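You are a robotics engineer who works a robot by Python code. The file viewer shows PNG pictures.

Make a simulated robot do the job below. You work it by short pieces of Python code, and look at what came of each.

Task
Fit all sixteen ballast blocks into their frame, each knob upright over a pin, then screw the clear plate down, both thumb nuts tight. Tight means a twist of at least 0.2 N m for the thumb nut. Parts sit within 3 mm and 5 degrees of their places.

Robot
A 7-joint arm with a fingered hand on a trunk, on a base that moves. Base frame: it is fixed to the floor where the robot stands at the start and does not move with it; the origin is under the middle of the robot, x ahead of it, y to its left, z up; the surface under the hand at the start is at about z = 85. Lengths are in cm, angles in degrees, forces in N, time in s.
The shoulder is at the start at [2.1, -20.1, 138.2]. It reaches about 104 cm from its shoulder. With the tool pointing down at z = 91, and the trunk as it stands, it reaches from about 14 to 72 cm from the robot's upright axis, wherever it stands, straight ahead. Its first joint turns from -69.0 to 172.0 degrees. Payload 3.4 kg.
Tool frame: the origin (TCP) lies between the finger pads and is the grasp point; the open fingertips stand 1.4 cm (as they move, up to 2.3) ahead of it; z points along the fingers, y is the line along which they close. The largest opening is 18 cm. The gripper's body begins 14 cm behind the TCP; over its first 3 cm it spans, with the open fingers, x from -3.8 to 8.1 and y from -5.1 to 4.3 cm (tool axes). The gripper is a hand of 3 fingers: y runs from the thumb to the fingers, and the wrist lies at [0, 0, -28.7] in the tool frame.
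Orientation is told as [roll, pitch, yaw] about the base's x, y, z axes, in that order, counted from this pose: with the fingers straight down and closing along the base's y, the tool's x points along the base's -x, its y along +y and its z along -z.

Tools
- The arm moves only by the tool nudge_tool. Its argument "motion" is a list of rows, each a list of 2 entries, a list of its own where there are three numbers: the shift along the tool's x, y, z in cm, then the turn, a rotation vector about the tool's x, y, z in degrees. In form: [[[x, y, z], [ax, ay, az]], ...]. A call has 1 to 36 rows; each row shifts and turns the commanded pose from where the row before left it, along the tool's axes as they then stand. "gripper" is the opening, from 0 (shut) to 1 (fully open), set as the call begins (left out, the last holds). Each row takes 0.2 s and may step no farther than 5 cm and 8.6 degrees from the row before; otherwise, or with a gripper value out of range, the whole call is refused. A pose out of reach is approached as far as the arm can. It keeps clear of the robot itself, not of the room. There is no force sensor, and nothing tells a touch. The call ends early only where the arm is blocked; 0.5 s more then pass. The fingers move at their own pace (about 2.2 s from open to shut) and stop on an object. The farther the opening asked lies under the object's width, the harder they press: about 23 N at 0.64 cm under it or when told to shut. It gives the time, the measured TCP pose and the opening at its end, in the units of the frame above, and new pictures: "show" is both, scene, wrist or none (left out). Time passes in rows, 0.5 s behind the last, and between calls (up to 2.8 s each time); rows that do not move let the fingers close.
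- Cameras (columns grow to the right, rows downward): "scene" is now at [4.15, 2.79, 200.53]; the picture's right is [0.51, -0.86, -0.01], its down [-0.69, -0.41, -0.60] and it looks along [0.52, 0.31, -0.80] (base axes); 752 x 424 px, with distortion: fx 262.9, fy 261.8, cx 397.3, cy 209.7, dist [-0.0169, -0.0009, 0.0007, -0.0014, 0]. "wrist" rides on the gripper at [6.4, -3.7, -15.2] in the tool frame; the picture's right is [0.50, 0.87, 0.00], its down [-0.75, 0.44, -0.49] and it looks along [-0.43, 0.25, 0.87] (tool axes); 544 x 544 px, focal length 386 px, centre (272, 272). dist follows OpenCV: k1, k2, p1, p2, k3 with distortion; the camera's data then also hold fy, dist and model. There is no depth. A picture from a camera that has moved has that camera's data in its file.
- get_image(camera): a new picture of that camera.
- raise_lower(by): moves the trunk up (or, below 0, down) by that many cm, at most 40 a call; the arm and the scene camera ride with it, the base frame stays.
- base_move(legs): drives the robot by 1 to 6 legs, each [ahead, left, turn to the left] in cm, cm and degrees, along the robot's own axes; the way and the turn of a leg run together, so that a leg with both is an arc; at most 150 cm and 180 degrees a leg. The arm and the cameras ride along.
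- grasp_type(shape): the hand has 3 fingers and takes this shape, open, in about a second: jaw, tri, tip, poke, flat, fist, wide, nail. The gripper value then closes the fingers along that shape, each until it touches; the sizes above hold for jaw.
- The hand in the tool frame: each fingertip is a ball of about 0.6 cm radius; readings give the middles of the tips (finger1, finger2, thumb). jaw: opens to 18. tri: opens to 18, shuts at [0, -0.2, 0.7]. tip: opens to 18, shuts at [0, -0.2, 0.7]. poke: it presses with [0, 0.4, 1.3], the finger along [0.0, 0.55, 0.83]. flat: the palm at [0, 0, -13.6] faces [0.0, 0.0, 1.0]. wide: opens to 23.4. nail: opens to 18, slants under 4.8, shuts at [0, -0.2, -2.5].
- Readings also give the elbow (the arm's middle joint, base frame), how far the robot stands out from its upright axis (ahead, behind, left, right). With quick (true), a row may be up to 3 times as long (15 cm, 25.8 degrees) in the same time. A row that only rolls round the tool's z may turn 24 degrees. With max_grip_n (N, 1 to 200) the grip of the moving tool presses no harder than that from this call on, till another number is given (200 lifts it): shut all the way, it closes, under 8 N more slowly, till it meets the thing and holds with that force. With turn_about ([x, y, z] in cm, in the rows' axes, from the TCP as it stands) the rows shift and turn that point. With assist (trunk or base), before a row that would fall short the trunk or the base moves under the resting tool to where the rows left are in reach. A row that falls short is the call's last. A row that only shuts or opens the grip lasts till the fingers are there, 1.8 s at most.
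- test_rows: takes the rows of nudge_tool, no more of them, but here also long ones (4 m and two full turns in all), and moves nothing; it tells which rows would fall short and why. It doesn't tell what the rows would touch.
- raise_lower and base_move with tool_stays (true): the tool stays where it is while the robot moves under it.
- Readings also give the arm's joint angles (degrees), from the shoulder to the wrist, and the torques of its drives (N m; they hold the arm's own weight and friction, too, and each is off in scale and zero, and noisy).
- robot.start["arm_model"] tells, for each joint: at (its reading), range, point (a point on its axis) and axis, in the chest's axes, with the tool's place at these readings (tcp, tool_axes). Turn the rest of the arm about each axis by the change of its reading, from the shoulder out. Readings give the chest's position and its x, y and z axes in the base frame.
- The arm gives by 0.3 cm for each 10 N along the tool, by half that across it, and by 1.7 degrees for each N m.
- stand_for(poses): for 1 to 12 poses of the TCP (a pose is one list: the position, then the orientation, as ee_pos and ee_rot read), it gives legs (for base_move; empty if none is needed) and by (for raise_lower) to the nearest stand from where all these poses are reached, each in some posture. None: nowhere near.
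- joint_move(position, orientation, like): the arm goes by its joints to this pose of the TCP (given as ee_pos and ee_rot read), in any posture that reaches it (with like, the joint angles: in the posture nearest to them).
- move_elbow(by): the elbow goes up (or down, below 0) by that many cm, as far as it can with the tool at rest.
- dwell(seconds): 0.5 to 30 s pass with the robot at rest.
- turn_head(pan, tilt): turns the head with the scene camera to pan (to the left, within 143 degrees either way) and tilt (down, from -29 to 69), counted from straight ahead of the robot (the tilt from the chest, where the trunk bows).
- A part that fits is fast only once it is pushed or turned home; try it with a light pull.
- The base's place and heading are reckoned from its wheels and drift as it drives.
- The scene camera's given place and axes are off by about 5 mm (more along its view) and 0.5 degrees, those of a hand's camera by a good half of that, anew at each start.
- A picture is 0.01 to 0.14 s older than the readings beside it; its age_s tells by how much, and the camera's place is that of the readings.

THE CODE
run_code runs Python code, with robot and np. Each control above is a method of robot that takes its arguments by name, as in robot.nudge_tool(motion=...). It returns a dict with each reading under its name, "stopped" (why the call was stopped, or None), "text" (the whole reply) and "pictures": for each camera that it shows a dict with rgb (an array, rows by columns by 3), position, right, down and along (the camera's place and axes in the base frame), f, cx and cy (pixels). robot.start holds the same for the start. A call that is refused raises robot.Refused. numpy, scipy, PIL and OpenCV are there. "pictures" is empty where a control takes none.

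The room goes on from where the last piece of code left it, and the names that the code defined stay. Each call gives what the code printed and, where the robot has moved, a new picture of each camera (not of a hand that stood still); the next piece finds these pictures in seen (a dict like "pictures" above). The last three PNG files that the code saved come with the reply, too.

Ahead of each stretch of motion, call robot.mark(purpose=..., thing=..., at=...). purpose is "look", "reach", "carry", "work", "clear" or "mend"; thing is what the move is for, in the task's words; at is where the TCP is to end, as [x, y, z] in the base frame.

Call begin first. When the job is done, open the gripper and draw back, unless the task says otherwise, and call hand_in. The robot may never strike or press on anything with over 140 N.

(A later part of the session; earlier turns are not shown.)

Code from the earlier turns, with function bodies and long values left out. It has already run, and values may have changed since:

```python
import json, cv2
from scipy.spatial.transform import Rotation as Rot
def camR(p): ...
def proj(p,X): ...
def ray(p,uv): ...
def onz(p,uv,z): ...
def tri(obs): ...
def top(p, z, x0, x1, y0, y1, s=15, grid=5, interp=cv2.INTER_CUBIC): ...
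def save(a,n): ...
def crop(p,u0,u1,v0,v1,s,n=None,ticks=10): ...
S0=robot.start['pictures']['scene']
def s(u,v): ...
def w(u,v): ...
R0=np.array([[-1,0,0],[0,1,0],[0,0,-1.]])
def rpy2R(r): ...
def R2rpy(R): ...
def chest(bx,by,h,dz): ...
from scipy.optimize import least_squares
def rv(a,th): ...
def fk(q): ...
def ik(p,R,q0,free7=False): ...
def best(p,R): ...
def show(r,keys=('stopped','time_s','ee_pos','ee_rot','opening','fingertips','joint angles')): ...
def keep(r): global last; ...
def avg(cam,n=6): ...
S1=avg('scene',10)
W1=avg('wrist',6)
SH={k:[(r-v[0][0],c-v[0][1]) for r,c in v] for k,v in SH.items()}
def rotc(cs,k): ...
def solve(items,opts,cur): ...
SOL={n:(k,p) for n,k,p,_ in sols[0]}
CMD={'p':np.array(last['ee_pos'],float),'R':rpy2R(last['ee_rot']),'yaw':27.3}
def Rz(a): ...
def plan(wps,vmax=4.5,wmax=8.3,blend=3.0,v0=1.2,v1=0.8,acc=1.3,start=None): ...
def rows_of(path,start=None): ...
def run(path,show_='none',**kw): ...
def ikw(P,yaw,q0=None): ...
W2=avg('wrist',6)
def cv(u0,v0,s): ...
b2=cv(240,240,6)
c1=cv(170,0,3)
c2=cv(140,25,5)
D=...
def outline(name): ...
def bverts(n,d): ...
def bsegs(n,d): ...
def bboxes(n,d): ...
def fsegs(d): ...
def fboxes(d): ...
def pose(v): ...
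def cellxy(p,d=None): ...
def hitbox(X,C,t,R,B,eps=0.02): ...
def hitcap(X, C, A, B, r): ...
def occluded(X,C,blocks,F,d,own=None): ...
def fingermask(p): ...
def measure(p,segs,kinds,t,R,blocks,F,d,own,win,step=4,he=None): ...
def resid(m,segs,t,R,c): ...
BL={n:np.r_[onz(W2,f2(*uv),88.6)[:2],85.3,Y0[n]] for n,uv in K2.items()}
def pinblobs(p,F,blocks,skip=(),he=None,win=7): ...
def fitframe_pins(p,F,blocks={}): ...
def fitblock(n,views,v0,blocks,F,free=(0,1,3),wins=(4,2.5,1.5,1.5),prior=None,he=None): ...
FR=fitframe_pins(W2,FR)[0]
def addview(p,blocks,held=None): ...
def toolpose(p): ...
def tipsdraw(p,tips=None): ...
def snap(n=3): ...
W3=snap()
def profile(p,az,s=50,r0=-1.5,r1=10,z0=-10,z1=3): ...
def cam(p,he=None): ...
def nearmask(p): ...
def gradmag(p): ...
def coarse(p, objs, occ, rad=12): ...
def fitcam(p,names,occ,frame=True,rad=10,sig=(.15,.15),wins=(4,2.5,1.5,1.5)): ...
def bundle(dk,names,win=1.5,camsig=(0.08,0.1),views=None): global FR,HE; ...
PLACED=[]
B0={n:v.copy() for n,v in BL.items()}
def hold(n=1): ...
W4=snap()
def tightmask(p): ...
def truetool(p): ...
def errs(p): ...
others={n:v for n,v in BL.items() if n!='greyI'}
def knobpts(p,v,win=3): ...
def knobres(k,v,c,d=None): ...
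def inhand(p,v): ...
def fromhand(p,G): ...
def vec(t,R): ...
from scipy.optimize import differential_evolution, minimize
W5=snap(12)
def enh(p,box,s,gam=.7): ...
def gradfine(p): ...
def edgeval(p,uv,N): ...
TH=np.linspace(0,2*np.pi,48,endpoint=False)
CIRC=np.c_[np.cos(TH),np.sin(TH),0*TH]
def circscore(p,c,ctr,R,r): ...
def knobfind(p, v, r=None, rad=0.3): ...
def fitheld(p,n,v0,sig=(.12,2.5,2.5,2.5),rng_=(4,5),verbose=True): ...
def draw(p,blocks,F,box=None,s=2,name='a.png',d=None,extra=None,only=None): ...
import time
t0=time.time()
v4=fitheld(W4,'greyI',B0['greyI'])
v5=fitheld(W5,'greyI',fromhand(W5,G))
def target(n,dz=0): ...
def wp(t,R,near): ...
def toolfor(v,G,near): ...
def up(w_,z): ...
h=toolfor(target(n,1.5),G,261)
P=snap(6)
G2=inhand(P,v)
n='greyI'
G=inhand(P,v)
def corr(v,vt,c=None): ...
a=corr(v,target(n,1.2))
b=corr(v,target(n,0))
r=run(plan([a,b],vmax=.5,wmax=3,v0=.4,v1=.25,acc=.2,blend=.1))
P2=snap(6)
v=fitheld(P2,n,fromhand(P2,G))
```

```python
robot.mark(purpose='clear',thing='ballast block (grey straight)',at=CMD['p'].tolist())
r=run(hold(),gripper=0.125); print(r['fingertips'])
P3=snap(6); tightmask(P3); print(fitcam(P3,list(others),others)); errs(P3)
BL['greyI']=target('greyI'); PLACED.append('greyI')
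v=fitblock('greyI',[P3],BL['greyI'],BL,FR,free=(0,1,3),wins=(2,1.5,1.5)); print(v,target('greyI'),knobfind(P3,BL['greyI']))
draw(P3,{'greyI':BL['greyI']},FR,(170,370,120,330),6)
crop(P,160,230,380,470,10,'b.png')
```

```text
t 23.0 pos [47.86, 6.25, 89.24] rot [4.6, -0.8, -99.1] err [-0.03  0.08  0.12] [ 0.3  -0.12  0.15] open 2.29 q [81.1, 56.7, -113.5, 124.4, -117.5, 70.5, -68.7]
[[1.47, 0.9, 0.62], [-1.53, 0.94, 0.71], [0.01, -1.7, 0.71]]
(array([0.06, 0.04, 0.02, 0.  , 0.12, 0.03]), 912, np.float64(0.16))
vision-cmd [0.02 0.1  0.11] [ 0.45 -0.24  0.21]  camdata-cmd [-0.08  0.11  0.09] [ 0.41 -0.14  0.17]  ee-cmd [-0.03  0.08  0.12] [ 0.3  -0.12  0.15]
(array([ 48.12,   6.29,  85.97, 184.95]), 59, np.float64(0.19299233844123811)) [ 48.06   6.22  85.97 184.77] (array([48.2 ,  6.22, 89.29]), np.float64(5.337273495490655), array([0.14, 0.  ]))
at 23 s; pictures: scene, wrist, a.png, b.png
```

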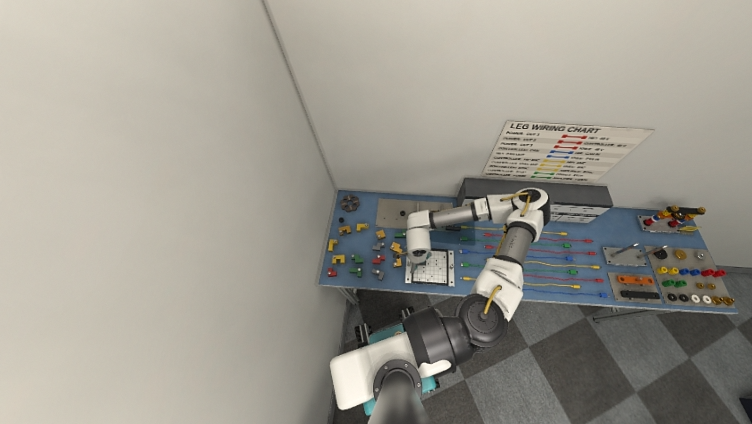

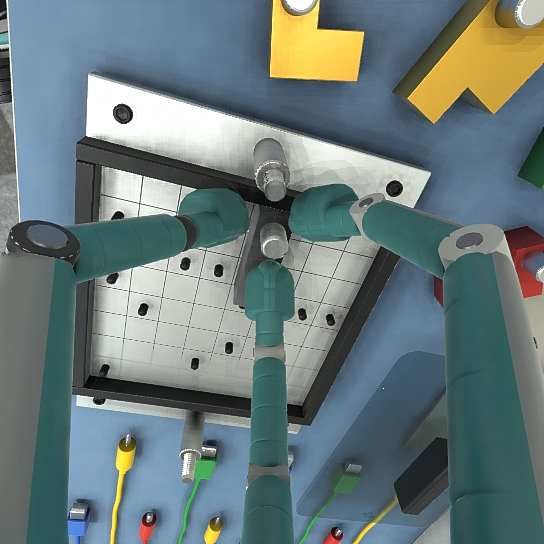

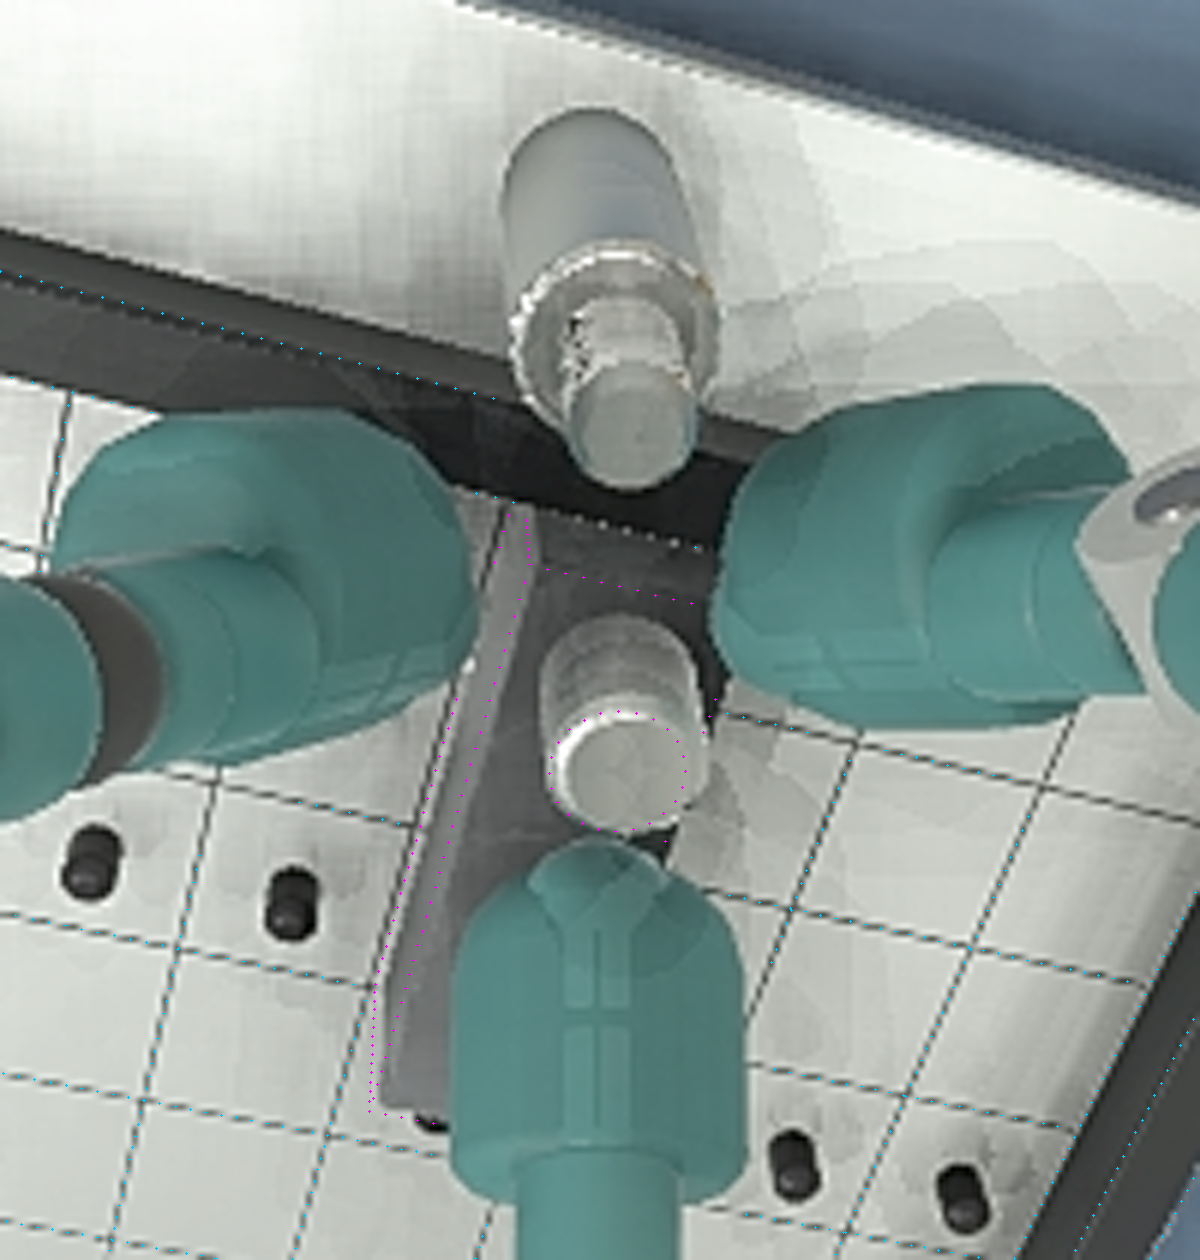

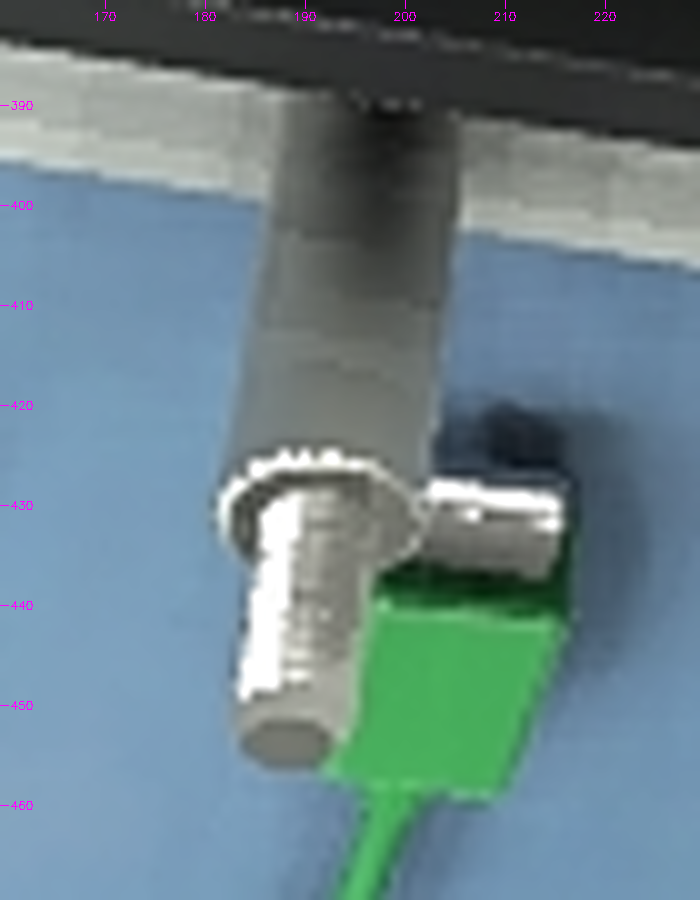

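```python
def fitflat(p,n,v0,occ,rad=.16,ya=2.,verbose=True,views=None):
    # block lying flat: search x, y, yaw by the edge score, then refine
    views=views or [p]; S=bsegs(n,D); L=[];TT=[]
    for a,b in S:
        k=int(np.linalg.norm(b-a)/.12); L+=list(a+(b-a)*((np.arange(k)+.5)/k)[:,None]); TT+=[(b-a)/np.linalg.norm(b-a)*.05]*k
    L=np.array(L);TT=np.array(TT); t,R=pose(v0); bl=dict(occ); bl[n]=v0; pre=[]
    for p in views:
        c=cam(p); X=L@R.T+t; uv=proj(c,X); ui=np.clip(uv.round().astype(int),0,543)
        ok=~fingermask(p)[ui[:,1],ui[:,0]]&~occluded(X,c['position'],bl,FR,D,n)&((uv>5)&(uv<538)).all(1)
        T=proj(c,X+TT@R.T)-uv; N=np.c_[T[:,1],-T[:,0]]/np.linalg.norm(T,axis=1)[:,None]; w_=np.where(L[:,2]<.01,.4,1.)
        pre.append((p,c,L[ok],N[ok],w_[ok]))
    if sum(len(a[2]) for a in pre)<12: return np.array(v0),0
    def sc(x):
        t,R=pose(v0+np.array([x[0],x[1],0,x[2]]))
        return sum((np.sqrt(np.minimum(edgeval(p,proj(c,l@R.T+t),N),40))*w_).sum() for p,c,l,N,w_ in pre)-(x[0]**2+x[1]**2)/rad**2-x[2]**2/ya**2
    g=np.linspace(-rad,rad,9); b=max((sc([a,b,c_]),a,b,c_) for a in g for b in g for c_ in np.linspace(-ya,ya,7))
    x=np.array(b[1:]); o=minimize(lambda x:-sc(x),x,method='Nelder-Mead',options=dict(xatol=.003,fatol=.01,initial_simplex=np.r_[[x],x+np.diag([.02,.02,.3])]))
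    return v0+np.array([o.x[0],o.x[1],0,o.x[2]]),sum(len(a[2]) for a in pre)
def dev(n,v):
    t=target(n); d_=Rz(FR[3]).T@(np.array(v[:3])-t[:3]); return np.r_[d_,(v[3]-t[3]+180)%360-180,v[4:]].round(3)
v,k=fitflat(P3,'greyI',target('greyI'),BL); print(dev('greyI',v),k)
BL['greyI']=v
draw(P3,{'greyI':v},FR,(220,320,190,320),9)
e1=cv(170,120,6); e2=cv(160,380,10); e3=cv(130,90,4.5)
t,R=pose(FR)
for nm,ob in [('studL',[(cam(P3),e1(631,428)),(cam(W2),b2(311,566)),(cam(P),e3(652,375))]),('shoulderL',[(cam(P3),e1(614,340)),(cam(W2),b2(306,494)),(cam(P),e3(643,323))]),('studR',[(cam(P),e2(287,745)),(cam(W2),c2(657,219)),(cam(W1),c1(829,33))]),('shoulderR',[(cam(P),e2(322,515)),(cam(W2),c2(657,216))])]:
    X,e=tri(ob); print(nm,R.T@(X-t),e)
```

```text
[0.07 0.05 0.   0.12] 120
studL [-0.02  9.44  4.93] [array([ 0. , -0.1]), array([ 0.1, -0. ]), array([0.1, 0.2])]
shoulderL [-0.02  9.44  3.35] [array([0.2, 0.2]), array([ 0.1, -0. ]), array([-0. , -0.1])]
studR [ 0.02 -9.45  4.96] [array([ 0.5, -0.4]), array([-0.5, -0.4]), array([ 0.6, -0.3])]
shoulderR [ 0.   -9.41  3.36] [array([-0.1, -0. ]), array([-0.1,  0. ])]
at 23 s; pictures: a.png
```

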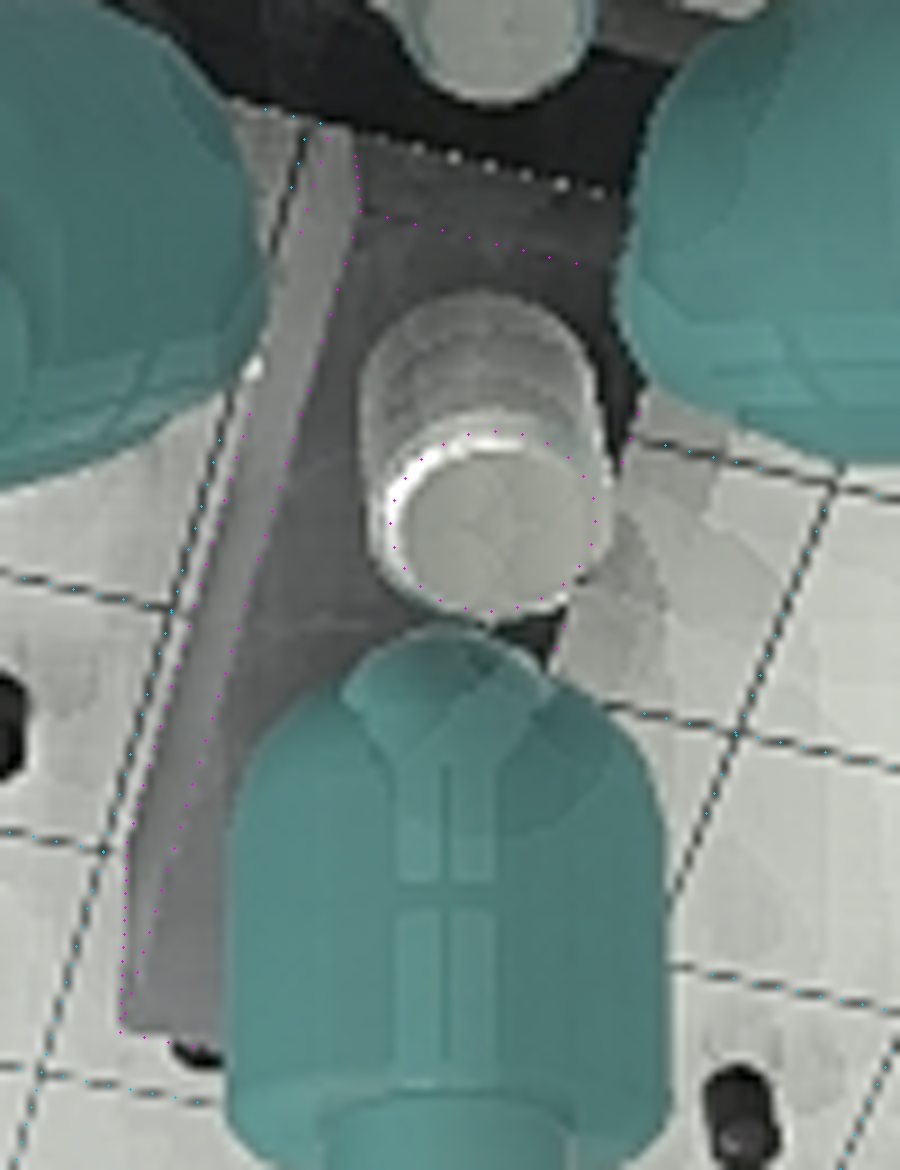

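```python
D.update(px=9.44,pr=.7,ph=3.35,sr=.4,sh=4.95)
def onplane(p,uv,az,off):
    t,R=truetool(p); c=cam(p); o=R.T@(c['position']-t); d_=R.T@ray(c,uv); e=np.array([np.cos(np.radians(az)),np.sin(np.radians(az)),0]); nn=np.array([-e[1],e[0],0])
    if o@nn<0: nn=-nn
    X=o+d_*(off-o@nn)/(d_@nn); return round(X@e,2),round(X[2],2)
for off in(.6,.75,.9): print(off,onplane(W5,(350.5,208),30,off),onplane(W5,(450,246),30,off),onplane(W5,(68,241),-90,off))
t,R=truetool(W5); c=cam(W5)
for r_,z_ in [(1.15,.65),(3.5,-2.2),(3.8,-2),(3.2,-2.5),(6.3,-6.8),(6,-7)]:
    print(r_,z_,proj(c,t+R@[-r_*.866,r_*.5,z_]))
crop(W5,190,400,170,370,6,'a.png')
```

```text
0.6 (np.float64(3.8), np.float64(-1.83)) (np.float64(5.51), np.float64(-6.77)) (np.float64(5.85), np.float64(-6.89))
0.75 (np.float64(3.8), np.float64(-2.18)) (np.float64(5.47), np.float64(-7.0)) (np.float64(5.8), np.float64(-7.1))
0.9 (np.float64(3.8), np.float64(-2.53)) (np.float64(5.43), np.float64(-7.22)) (np.float64(5.74), np.float64(-7.31))
1.15 0.65 [269.87 261.71]
3.5 -2.2 [269.44 340.44]
3.8 -2 [269.5 342.8]
3.2 -2.5 [269.34 339.52]
6.3 -6.8 [268.46 481.5 ]
6 -7 [268.35 481.88]
at 23 s; pictures: a.png
```

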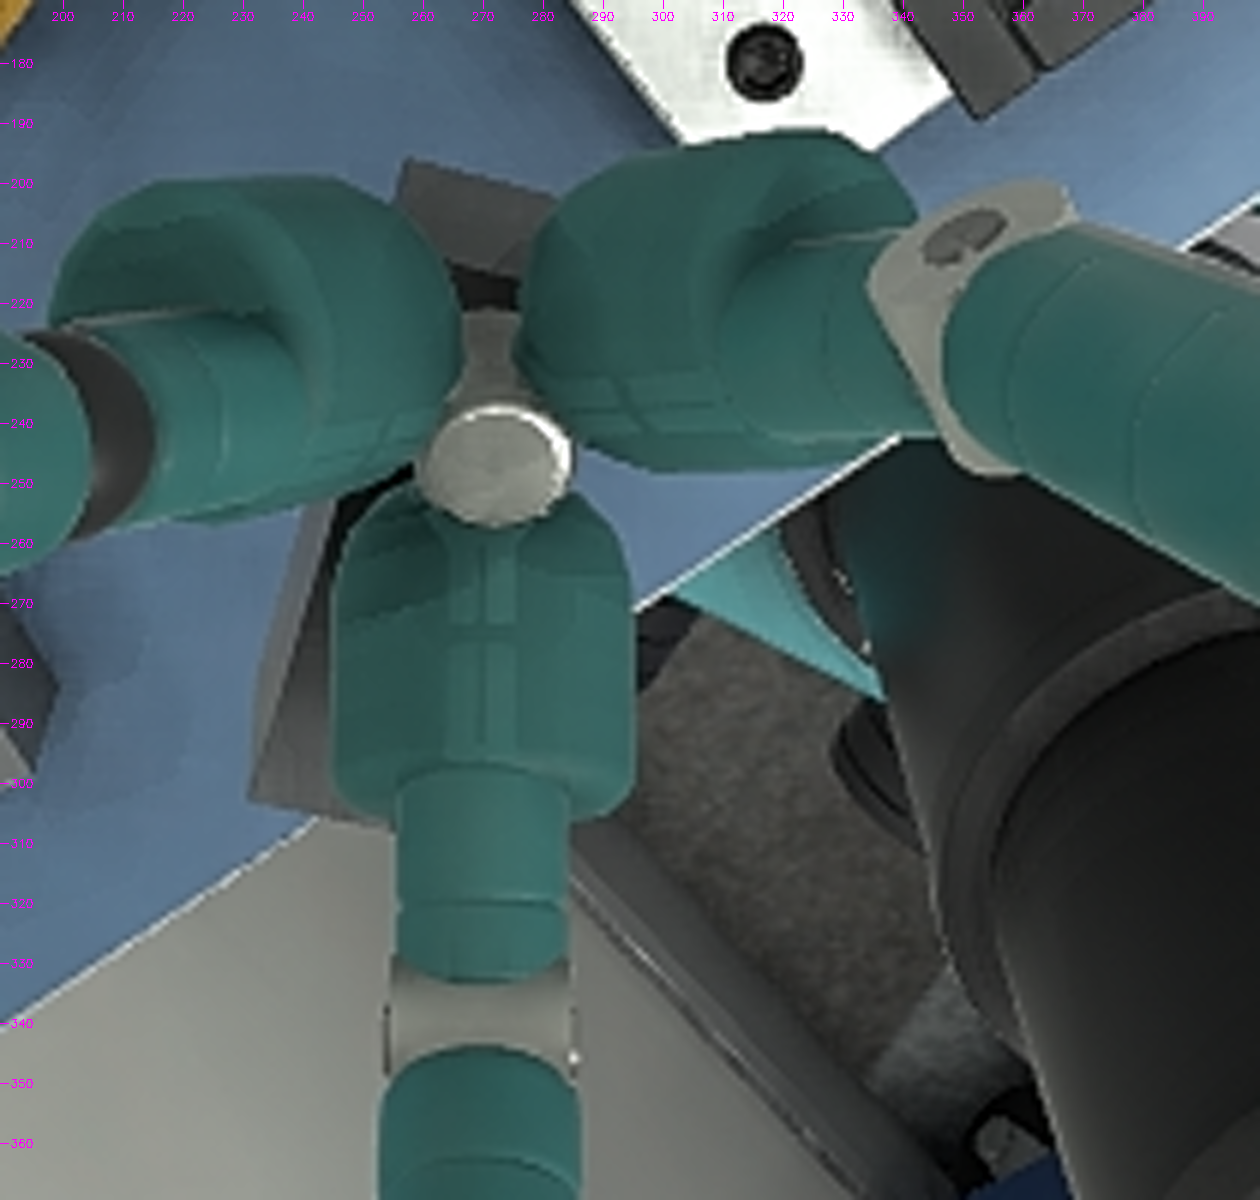

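```python
def fingercloud(r0):
    pts=[]
    for az in (30,150,270):
        e=np.array([np.cos(np.radians(az)),np.sin(np.radians(az)),0]); l=np.array([-e[1],e[0],0]); z=np.array([0,0,1.])
        ax=e*.695-z*.72; nn=e*.72+z*.695; c0=e*r0+z*.66
        for s_,a,b in [(-.6,.05,.05),(-.45,.4,.4),(-.25,.62,.56),(0,.9,.65),(.3,1.1,.72),(.7,1.2,.76),(1.1,1.2,.76),(1.5,1.2,.76),(1.85,1.15,.72),(2.3,.65,.65),(2.8,.65,.65),(3.3,.68,.68),(3.75,.75,.75)]:
            pts+=[c0+ax*s_+l*a*np.cos(t_)+nn*b*np.sin(t_) for t_ in TH[::2]]
    return np.array(pts)
def cyl_d(X,c,r,ztop):
    dr=np.linalg.norm(X[:,:2]-c[:2],axis=1)-r; dz=X[:,2]-ztop
    return np.where((dr>0)&(dz>0),np.hypot(dr,dz),np.maximum(dr,dz)).min()
GZ=3.45  # TCP height over the block's foot
def clearance(n,yaw,placed,r0=1.15,dz=0,tilt=(0,0,0)):
    tg=target(n); R=Rot.from_rotvec(tilt,degrees=True).as_matrix()@Rz(yaw)@R0
    X=(fingercloud(r0)-[0,0,.66])@R.T+tg[:3]+[0,0,GZ-.66+dz]; t,Rf=pose(FR); ds=[9]
    for m in placed: ds.append(cyl_d(X,target(m),.6,FR[2]+3.36))
    for sg in(1,-1): c=t+Rf@[0,sg*D['px'],0]; ds+=[cyl_d(X,c,.7,FR[2]+3.35),cyl_d(X,c,.4,FR[2]+4.95)]
    return min(ds)
ORDER=['greyI','redL','greenZ','greyS','orV','redS','orP','greyL','yelL2','yelU','orU','greenL1','yelL1','redV','orO','greenL2']
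ys=np.arange(0,120,6)
print('       ',ys)
for i,n in enumerate(ORDER[1:],1):
    print('%-8s'%n,' '.join('%5.2f'%min(.99,clearance(n,y,ORDER[:i]),clearance(n,y,ORDER[:i],1.42)) for y in ys),'| turn %.0f'%((target(n)[3]-BL[n][3]+180)%360-180))
```

```text
[  0   6  12  18  24  30  36  42  48  54  60  66  72  78  84  90  96 102 108 114]
redL      0.93  0.75  0.61  0.51  0.42  0.37  0.35  0.36  0.39  0.45  0.53  0.64  0.80  0.99  0.99  0.99  0.99  0.99  0.99  0.99 | turn -30
greenZ   -0.44 -0.46 -0.44 -0.33 -0.20 -0.10  0.06  0.22  0.41  0.33  0.15 -0.03 -0.19 -0.29 -0.34 -0.44 -0.50 -0.50 -0.47 -0.43 | turn -8
greyS     0.99  0.99  0.99  0.89  0.67  0.51  0.33  0.19  0.10  0.06  0.01  0.01  0.01  0.06  0.15  0.25  0.39  0.57  0.76  0.97 | turn -178
orV      -0.44 -0.50 -0.50 -0.47 -0.43 -0.44 -0.46 -0.44 -0.33 -0.20 -0.10  0.06  0.22  0.41  0.33  0.15 -0.03 -0.19 -0.29 -0.34 | turn -13
redS     -0.48 -0.56 -0.52 -0.52 -0.50 -0.49 -0.52 -0.52 -0.52 -0.54 -0.58 -0.53 -0.48 -0.35 -0.28 -0.14 -0.04 -0.20 -0.35 -0.43 | turn 179
orP       0.51  0.33  0.19  0.10  0.06  0.01  0.01  0.01  0.06  0.15  0.25  0.39  0.57  0.51  0.42  0.37  0.35  0.36  0.39  0.45 | turn -159
greyL    -0.48 -0.56 -0.52 -0.52 -0.50 -0.49 -0.52 -0.52 -0.52 -0.54 -0.58 -0.53 -0.48 -0.35 -0.28 -0.14 -0.04 -0.20 -0.35 -0.43 | turn 14
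yelL2     0.66  0.83  0.99  0.99  0.99  0.99  0.99  0.99  0.99  0.89  0.66  0.54  0.50  0.42  0.36  0.34  0.36  0.40  0.46  0.55 | turn -95
yelU     -0.48 -0.56 -0.52 -0.52 -0.50 -0.49 -0.52 -0.52 -0.52 -0.54 -0.58 -0.53 -0.48 -0.35 -0.28 -0.14 -0.12 -0.24 -0.35 -0.43 | turn 83
orU       0.99  0.99  0.99  0.99  0.99  0.99  0.99  0.99  0.99  0.99  0.99  0.99  0.99  0.99  0.99  0.99  0.99  0.99  0.99  0.99 | turn -17
greenL1  -0.58 -0.53 -0.48 -0.35 -0.28 -0.14 -0.04 -0.20 -0.35 -0.43 -0.48 -0.56 -0.52 -0.52 -0.50 -0.49 -0.52 -0.52 -0.52 -0.54 | turn 85
yelL1     0.15 -0.03 -0.19 -0.29 -0.34 -0.44 -0.50 -0.50 -0.47 -0.43 -0.44 -0.46 -0.44 -0.33 -0.20 -0.10  0.06  0.22  0.41  0.33 | turn 176
redV     -0.58 -0.53 -0.48 -0.35 -0.28 -0.28 -0.32 -0.32 -0.36 -0.43 -0.48 -0.56 -0.52 -0.52 -0.50 -0.49 -0.52 -0.52 -0.52 -0.54 | turn -99
orO       0.01  0.01  0.01  0.06  0.15  0.25  0.39  0.57  0.51  0.42  0.37  0.35  0.36  0.39  0.45  0.51  0.33  0.19  0.10  0.06 | turn 65
greenL2   0.99  0.99  0.99  0.99  0.99  0.99  0.99  0.99  0.99  0.99  0.99  0.99  0.99  0.99  0.99  0.99  0.99  0.99  0.99  0.99 | turn -92
at 23 s; pictures: none, as the robot has not moved
```

```python
def balltop(p,tip):
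    t,R=truetool(p); c=cam(p); X=t+R@tip; d_=X-c['position']; d_/=np.linalg.norm(d_); a=np.cross(d_,c['right']); a/=np.linalg.norm(a)
    return min(proj(c,X+.6*a)[1],proj(c,X-.6*a)[1])
for p,tip,obs in [(W2,[-8.3,4.8,.7],380.9),(W3,[-1.42,.82,.68],260.0),(P3,[-1.36,.785,.68],120+838.5/6-.5)]:
    print([round(balltop(p,np.array(tip)+[0,0,dz]),1) for dz in(-.2,0,.2)],obs)
for dz in (0,.15,.3):
    print(dz,[[round(min(clearance('greyL',y,['orP'],r0,dz) for r0 in rr),2) for y in (88,91,95,99,102)] for rr in ([1.12],[1.45])])
i=ORDER.index('redV')
for dz in(0,.15):
  for tl in(0,6,12,18):
    b=max((min(clearance('redV',y,ORDER[:i],r0,dz,tl*np.array([np.cos(np.radians(a)),np.sin(np.radians(a)),0])) for r0 in(1.12,1.4)),y,a) for y in range(20,52,3) for a in range(-90,91,15)); print(dz,tl,b)
```

```text
[np.float64(381.9), np.float64(379.3), np.float64(376.8)] 380.9
[np.float64(259.8), np.float64(257.9), np.float64(255.9)] 260.0
[np.float64(258.5), np.float64(256.6), np.float64(254.6)] 259.25
0 [[np.float64(-0.2), np.float64(-0.12), np.float64(-0.03), np.float64(-0.13), np.float64(-0.21)], [np.float64(-0.01), np.float64(0.08), np.float64(0.18), np.float64(0.06), np.float64(-0.03)]]
0.15 [[np.float64(-0.17), np.float64(-0.08), np.float64(-0.03), np.float64(-0.1), np.float64(-0.19)], [np.float64(-0.01), np.float64(0.08), np.float64(0.19), np.float64(0.07), np.float64(-0.03)]]
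0.3 [[np.float64(-0.06), np.float64(-0.05), np.float64(0.02), np.float64(-0.05), np.float64(-0.07)], [np.float64(0.03), np.float64(0.11), np.float64(0.21), np.float64(0.1), np.float64(0.02)]]
0 0 (np.float64(-0.23382580569882866), 26, 90)
0 6 (np.float64(-0.15721655906205906), 29, -45)
0 12 (np.float64(-0.04283082349831868), 35, -15)
0 18 (np.float64(0.02146134692378221), 38, -30)
0.15 0 (np.float64(-0.20400000000000773), 26, 90)
0.15 6 (np.float64(-0.13045587059490987), 26, -45)
0.15 12 (np.float64(-0.03347871927908863), 32, -15)
0.15 18 (np.float64(0.03772743946464657), 32, -45)
at 23 s; pictures: none, as the robot has not moved
```

```python
def vplane(p,uvs):
    d_=np.mean([ray(p,uv)[:2]/np.linalg.norm(ray(p,uv)[:2]) for uv in uvs],0); return np.array([-d_[1],d_[0]]),np.asarray(p['position'])[:2]
L=[vplane(cam(W1),[(397,470),(414,535)]),vplane(S1,[(300,101),(262,2)]),vplane(S0,[(389,100),(385,5)])]
print('corner',np.linalg.lstsq(np.array([a for a,b in L]),np.array([a@b for a,b in L]),rcond=None)[0],np.linalg.solve(np.array([a for a,b in L[:2]]),np.array([a@b for a,b in L[:2]])))
print('bench edge',[onz(cam(W2),uv,85.15).round(1) for uv in [(383,519),(130,532)]],[onz(cam(W1),uv,85.15).round(1) for uv in [(387,437),(510,381)]])
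def visinfo(n,rel):
    # rel = tool yaw minus block yaw; sd of the worst foot corner
    t,R=truetool(W5); c=cam(W5); v=np.r_[t-[0,0,3.45],117-rel,0,0]; S=bsegs(n,D); L=[];TT=[]
    for a,b in S:
        k=int(np.linalg.norm(b-a)/.15); L+=list(a+(b-a)*((np.arange(k)+.5)/k)[:,None]); TT+=[(b-a)/np.linalg.norm(b-a)*.05]*k
    L=np.array(L);TT=np.array(TT); tb,Rb=pose(v); X=L@Rb.T+tb; uv=proj(c,X); ui=uv.round().astype(int)
    ok=~W5['mask'][ui[:,1],ui[:,0]]&~hitbox(X,c['position'],tb,Rb,bboxes(n,D)); T=proj(c,X+TT@Rb.T)-uv; N=(np.c_[T[:,1],-T[:,0]]/np.linalg.norm(T,axis=1)[:,None])[ok]; L=L[ok]
    V=np.c_[bverts(n,D),np.zeros(len(bverts(n,D)))]
    def f(x):
        tb,Rb=pose(x); k=tb+Rb@[0,0,3.3]
        return np.r_[(proj(c,L@Rb.T+tb)*N).sum(1)/.7,proj(c,k)/.8,k[2]/.12,x[3:]/2.5],(V@Rb.T+tb)[:,:2].ravel()
    J=[(f(v+e*1e-3),f(v)) for e in np.eye(6)]; A=np.array([a[0]-b[0] for a,b in J]).T/1e-3; B=np.array([a[1]-b[1] for a,b in J]).T/1e-3
    return np.sqrt(np.diag(B@np.linalg.inv(A.T@A)@B.T)).max(),ok.sum()
for i,n in enumerate(ORDER[1:],1):
    turn=(target(n)[3]-BL[n][3]+180)%360-180; cl={y:min(clearance(n,y,ORDER[:i],1.12,.1),clearance(n,y,ORDER[:i],1.42,.1)) for y in range(5,125,5)}
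    mx=min(max(cl.values()),.3); o=[]
    for y in range(45,345,5):
        if cl[(y-5)%120+5]>=mx-.01 and (mx<.3 or y%20==5): o.append('%d:%.0f'%(y,1000*visinfo(n,y-target(n)[3])[0]))
    print('%-8s turn %4.0f'%(n,turn),' '.join(o))
```

```text
corner [80.84 52.84] [80.84 52.84]
bench edge [array([32.8, 47. , 85.2]), array([69.2, 50.4, 85.2])] [array([80.2, 50.8, 85.2]), array([56. , 48.6, 85.2])]
redL     turn  -30 45:16 65:20 85:21 105:20 125:20 145:39 165:29 185:28 205:21 225:23 245:45 265:31 285:19 305:14 325:20
greenZ   turn   -8 45:11 165:28 285:28
greyS    turn -178 105:10 125:16 145:25 225:31 245:47 265:25
orV      turn  -13 85:17 205:48 325:38
redS     turn  179 95:15 215:15 335:53
orP      turn -159 65:64 85:26 105:26 125:26 185:24 205:13 225:11 245:19 305:11 325:16
greyL    turn   14 95:19 215:15 335:35
yelL2    turn  -95 45:32 65:52 85:19 105:20 125:17 145:16 165:18 185:15 205:11 225:14 245:18 265:15 285:18 305:36 325:39
yelU     turn   83 95:12 215:20 335:36
orU      turn  -17 45:13 65:16 85:19 105:9 125:17 145:18 165:17 185:16 205:18 225:23 245:41 265:24 285:25 305:22 325:27
greenL1  turn   85 155:104 275:12
yelL1    turn  176 105:12 225:27
redV     turn  -99 145:65 265:21
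orO      turn   65 45:27 65:57 85:37 165:20 185:14 205:12 285:22 305:34 325:72
greenL2  turn  -92 45:33 65:45 85:18 105:16 125:13 145:18 165:12 185:11 205:9 225:13 245:59 265:21 285:19 305:20 325:40
at 23 s; pictures: none, as the robot has not moved
```

```python
NAME={'redL':'red L','greenZ':'green Z','greyS':'grey S','orV':'orange corner','redS':'red S','orP':'orange P','greyL':'grey L','yelL2':'yellow L by the wall','yelU':'yellow U','orU':'orange U','greenL1':'green L','yelL1':'yellow L','redV':'red corner','orO':'orange square','greenL2':'second green L','greyI':'grey straight'}
GC=np.array([.06,.08,0])  # closing centre in the tool frame
ST={}
def look(held=None,n=4,rad=8):
    p=snap(n); tightmask(p); occ={m:v for m,v in BL.items() if m!=held}
    names=[m for m in occ if m not in UNSURE]
    if held and 'G' in ST: occ[held]=fromhand(p,ST['G'])
    print('cam',fitcam(p,names,occ,rad=rad),end=' '); t,R=truetool(p); c=p['cmd']
    print('true-cmd',t-c['p'],Rot.from_matrix(R@c['R'].T).as_rotvec(degrees=True)); return p
UNSURE=['yelL2']
def approach(n,yaw,gz=3.35,op=.125,stop=1.6,tilt=(0,0,0),ztr=94.5):
    ST.clear(); ST.update(n=n,gz=gz)
    b=BL[n]; R=Rot.from_rotvec(tilt,degrees=True).as_matrix()@Rz(yaw)@R0; g=b[:3]+[0,0,gz-.5]-R@(GC+[0,0,.5]); w_=(g+[0,0,stop],yaw,np.array(tilt,float))
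    robot.mark(purpose='reach',thing='ballast block (%s)'%NAME[n],at=g.round(2).tolist())
    c=wp(CMD['p'],CMD['R'],CMD['yaw'])
    run(plan([up(c,max(ztr+.6,c[0][2]+.1)),up(w_,ztr+.6),w_],v0=.9),gripper=op)
    p=look(); occ={m:v for m,v in BL.items() if m!=n}
    v,k=fitflat(p,n,BL[n],occ,rad=.12 if n not in UNSURE else .5,ya=1 if n not in UNSURE else 5); print('block moved by',v-BL[n],k); BL[n]=v
    t,R=truetool(p); ST['d']=v[:3]+[0,0,gz-.5]-(t+R@(GC+[0,0,.5])); print('to go',ST['d']); ST['p']=p
    draw(p,{n:v},FR,(170,370,110,330),4,'a.png')
def grab(lift=4.2):
    n=ST['n']; c=wp(CMD['p'],CMD['R'],CMD['yaw'])
    run(plan([(c[0]+ST['d'],)+c[1:]],vmax=1,v0=.7,v1=.5))
    r=run(hold(),gripper=0.); print(r['fingertips'])
    robot.mark(purpose='carry',thing='ballast block (%s)'%NAME[n],at=(target(n)[:3]+[0,0,ST['gz']]).round(2).tolist())
    c=wp(CMD['p'],CMD['R'],CMD['yaw']); run(plan([(c[0]+[0,0,lift],)+c[1:]],v0=.7))
    p=look(n); t,R=truetool(p); v0=np.r_[t+R@(GC+[0,0,.5])-[0,0,ST['gz']-.5],BL[n][3]]
    v=fitheld(p,n,v0); ST['G']=G=inhand(p,v); ST['p']=p; print('grip centre',G[0]+G[1]@[0,0,ST['gz']-.5])
    draw(p,{n:v},FR,(170,370,120,340),5,'b.png')
approach('redL',235)
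```

```text
t 25.4 pos [61.95, 9.13, 90.05] rot [-0.2, -0.2, -124.8] err [ 0.04  0.04 -0.08] [-0.05  0.28  0.2 ] open 2.29 q [80.4, 55.2, -106.1, 97.9, -99.6, 67.4, -72.4]
cam (array([-0.07, -0.02,  0.01,  0.09,  0.01, -0.03]), 697, np.float64(0.25)) true-cmd [ 0.14  0.04 -0.06] [0.   0.07 0.18]
block moved by [-0.01  0.02  0.    0.54] 171
to go [-0.16 -0.02 -1.54]
at 25 s; pictures: scene, wrist, a.png
```

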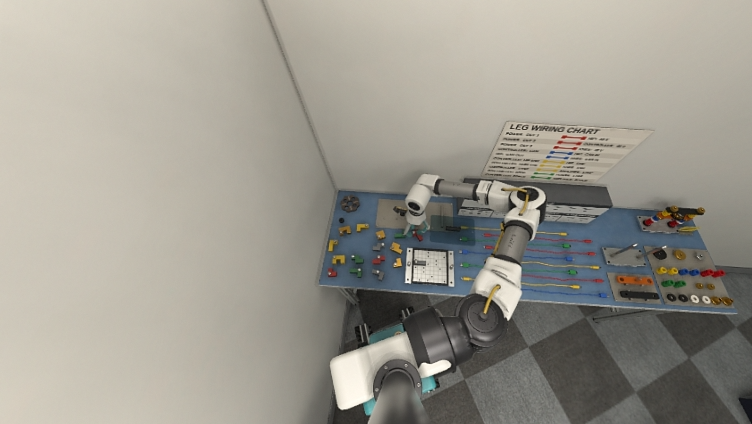

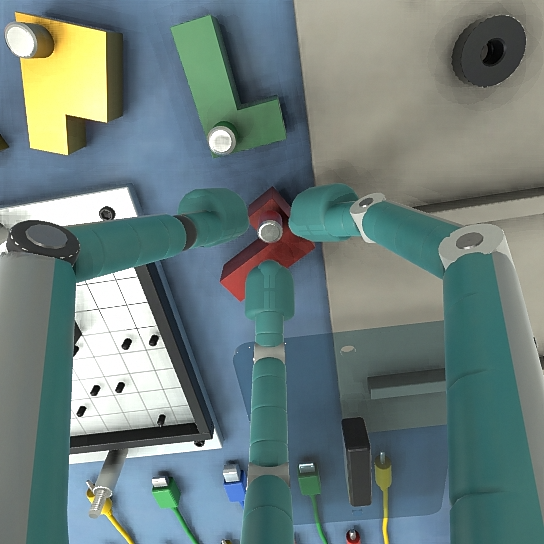

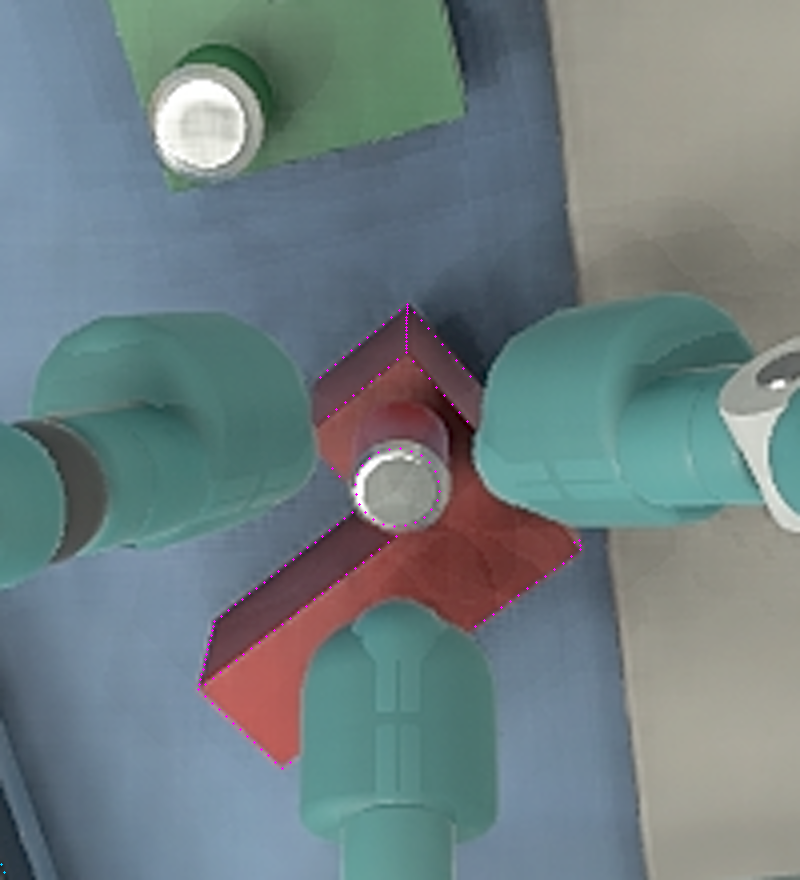

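```python
NUTVIEW=[ST['p']]
grab()
```

```text
t 26.3 pos [61.77, 9.15, 88.59] rot [-0.2, -0.2, -124.8] err [ 0.02  0.08 -0.  ] [-0.05  0.28  0.2 ] open 2.29 q [79.0, 54.5, -106.3, 96.8, -100.5, 66.0, -72.2]
t 27.9 pos [61.77, 9.14, 88.59] rot [-0.1, -0.1, -124.8] err [ 0.02  0.07 -0.  ] [-0.02  0.14  0.2 ] open 0.93 q [79.0, 54.5, -106.3, 96.9, -100.5, 66.0, -72.2]
[[0.9, 0.37, 0.58], [-0.94, 0.47, 0.73], [0.03, -0.56, 0.37]]
t 29.3 pos [61.67, 9.23, 92.71] rot [-0.2, -0.1, -124.8] err [-0.08  0.16 -0.08] [0.03 0.22 0.2 ] open 0.92 q [83.4, 56.3, -106.1, 100.3, -98.2, 69.5, -71.8]
cam (array([ 0.09, -0.09, -0.07,  0.1 , -0.07,  0.03]), 631, np.float64(0.21)) true-cmd [0.11 0.1  0.01] [0.12 0.06 0.2 ]
held [61.87  9.27 89.47 33.97  7.24  5.31] sd [0.01 0.02 0.03 0.12 0.26 0.26] n 107 med 0.1 knob 6.5 search [61.89  9.28 89.52 33.11  7.24  5.97] [332, 331, 329, 328, 240]
grip centre [-0.06  0.36  0.51]
at 29 s; pictures: scene, wrist, b.png
```

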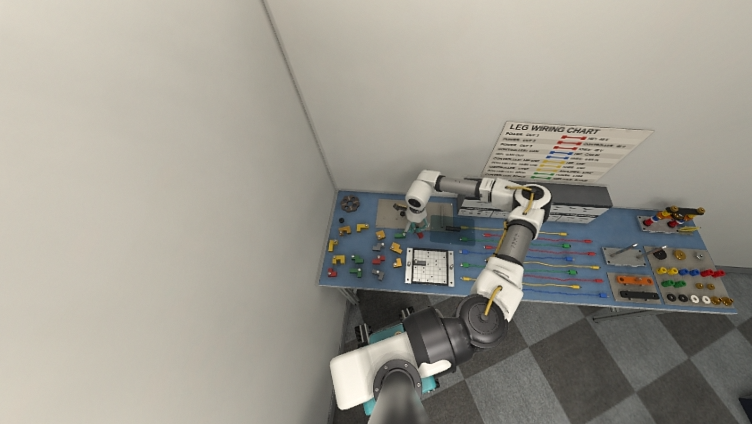

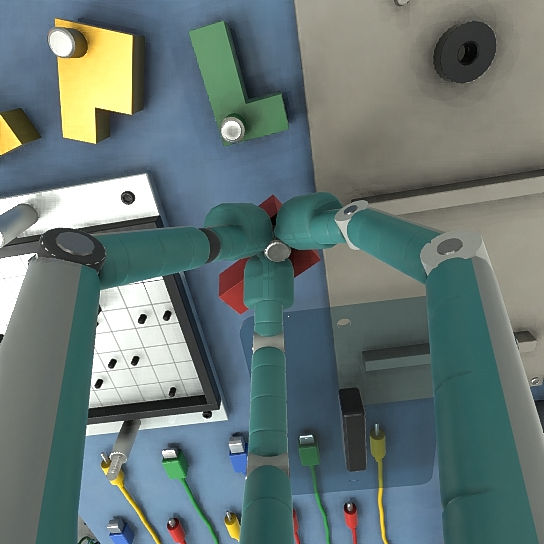

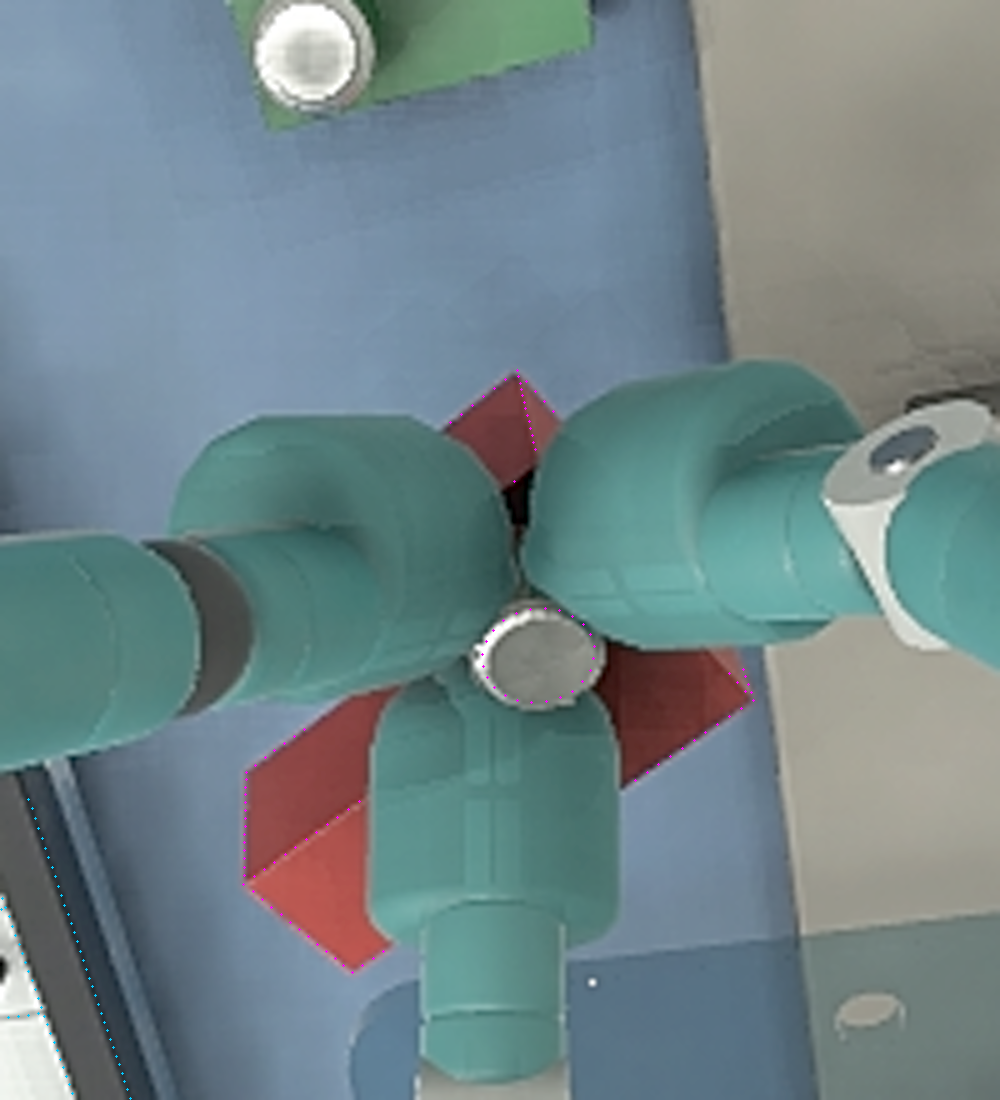

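```python
OWN={}
for n,(k,pn) in SOL.items():
    for r_,c_ in rotc(SH[n],k): OWN[(pn[0]+r_,pn[1]+c_)]=n
def gaps(n,walls=True,nbs=True):
    # rows (g0, a): gap = g0 + a.[dx,dy,dyaw deg] in frame axes
    out=[]; P=D['pitch']; k0=cellxy(SOL[n][1])[:2]
    for (r_,c_),m in OWN.items():
        if m!=n: continue
        for dr,dc in((1,0),(-1,0),(0,1),(0,-1)):
            o=OWN.get((r_+dr,c_+dc),'wall'); nn=np.array([-dr,-dc],float)
            if o==n or (o=='wall' and not walls) or (o!='wall' and (o not in PLACED or not nbs)): continue
            for s_ in(-.45,.45):
                X=cellxy((r_,c_))[:2]+nn*P/2+s_*P*np.array([-nn[1],nn[0]]); lv=X-k0; a=-np.r_[nn,np.radians(1)*(nn@[-lv[1],lv[0]])]
                if o=='wall': g0=D['g']+D['wg']
                else: d_=dev(o,BL[o]); lo=X-cellxy(SOL[o][1])[:2]; g0=2*D['g']+nn@(d_[:2]+np.radians(d_[3])*np.array([-lo[1],lo[0]]))
                out.append((g0,a,o))
    return out
def bestoff(n,walls,lim,want):
    Gs=gaps(n,walls)
    if not Gs: return np.zeros(3),9
    g0=np.array([g[0] for g in Gs]); A=np.array([g[1] for g in Gs])
    f=lambda x:np.log(np.exp(-(g0+A@x)/.01).sum()+np.exp(-want/.01))*.01+.6*(x[0]**2+x[1]**2)+.02*x[2]**2
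    x=minimize(f,np.zeros(3),bounds=[(-lim,lim)]*2+[(-.8,.8)]).x; return x,(g0+A@x).min()
def mingap(n,v,walls=True):
    d_=dev(n,v); o={}
    for g0,a,m in gaps(n,walls): o[m]=round(min(o.get(m,9),float(g0+a@d_[[0,1,3]])),3)
    return o
def tgt(n,dz,x):
    v=target(n,dz); v[:3]+=Rz(FR[3])@[x[0],x[1],0]; v[3]+=x[2]; return v
def refit(p,n,box=(170,370,120,340),name='a.png'):
    v0=fromhand(p,ST['G']); v=v0.copy(); c=cam(p); S=bsegs(n,D); top_=np.array([0,0,D['h']+D['kh']]); occ={m:BL[m] for m in PLACED}
    kc,ks,dk=knobfind(p,v0,rad=.12); kuv=proj(c,kc); t,R=pose(v0); k0=t+R@top_
    for win in(2,1.5,1.25):
        t,R=pose(v); m=measure(p,S,np.zeros(len(S)),t,R,dict(occ,**{n:v}),FR,D,n,win,1.5)
        def f(x):
            t,R=pose(x); k=t+R@top_
            return np.concatenate(([resid(m,S,t,R,c)] if m and len(m['idx']) else [])+[(proj(c,k)-kuv)*.6,np.r_[k-k0,x[3:]-v0[3:]]/np.array([.04,.04,.04,.6,.6,.6])*.6])
        r=least_squares(f,v,loss='soft_l1',f_scale=.4); v=r.x
    print('pred',dev(n,v0),'fit',dev(n,v),'n',len(m['idx']) if m else 0,'med',round(np.median(np.abs(r.fun))*1.48,2),'knob',dk,'gaps',mingap(n,v))
    draw(p,dict(occ,**{n:v}),FR,box,5,name,only=n); return v
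def carry(yaw,zh=2.35):
    n=ST['n']; x,g=bestoff(n,False,.12,.18); x2,g2=bestoff(n,True,.05,.1); ST.update(x=x,x2=x2); print('entry',x,round(g,3),'final',x2,round(g2,3))
    h=toolfor(tgt(n,zh,x),ST['G'],yaw); c=wp(CMD['p'],CMD['R'],CMD['yaw']); d_=h[0]-c[0]; zt=95.9
    print('hand',h,'finger room',round(clearance(n,h[1],PLACED,1.12,ST['gz']-3.3,h[2]),2))
    a=(np.r_[c[0][:2]+d_[:2]/np.linalg.norm(d_[:2])*1.0,zt],c[1]+np.clip(h[1]-c[1],-4,4),c[2])
    run(plan([a,up(h,zt),h],blend=2,v1=.5,acc=1.1))
    p=look(n); ST['v']=refit(p,n); ST['G']=inhand(p,ST['v']); ST['p']=p
def lower(*legs,vmax=.5):
    n=ST['n']; run(plan([corr(ST['v'],tgt(n,dz,x)) for dz,x in legs],vmax=vmax,wmax=3,v0=.3,v1=.25,acc=.2,blend=.1))
    p=look(n); ST['v']=refit(p,n); ST['G']=inhand(p,ST['v']); ST['p']=p
carry(205)
```

```text
entry [-0.04 -0.    0.  ] 0.215 final [-0. -0.  0.] 0.175
hand (array([46.4 ,  2.89, 91.63]), np.float64(206.00827362443894), array([-8.78, -1.1 ,  0.  ])) finger room 1.21
t 31.7 pos [46.43, 2.86, 91.6] rot [8.5, -2.9, -154.2] err [ 0.03 -0.03 -0.03] [-0.13 -0.01  0.01] open 0.89 q [81.0, 58.0, -110.9, 125.3, -111.3, 79.2, -16.7]
cam (array([-0.  ,  0.02, -0.05,  0.09,  0.04, -0.  ]), 938, np.float64(0.19)) true-cmd [ 0.09 -0.14 -0.01] [-0.02 -0.19  0.08]
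pred [ 0.05 -0.14  2.34  0.08 -0.03 -0.19] fit [ 0.06 -0.07  2.36 -0.86  1.26 -0.18] n 105 med 0.23 knob [-0.07 -0.07] gaps {'greyI': 0.103}
at 32 s; pictures: scene, wrist, a.png
```

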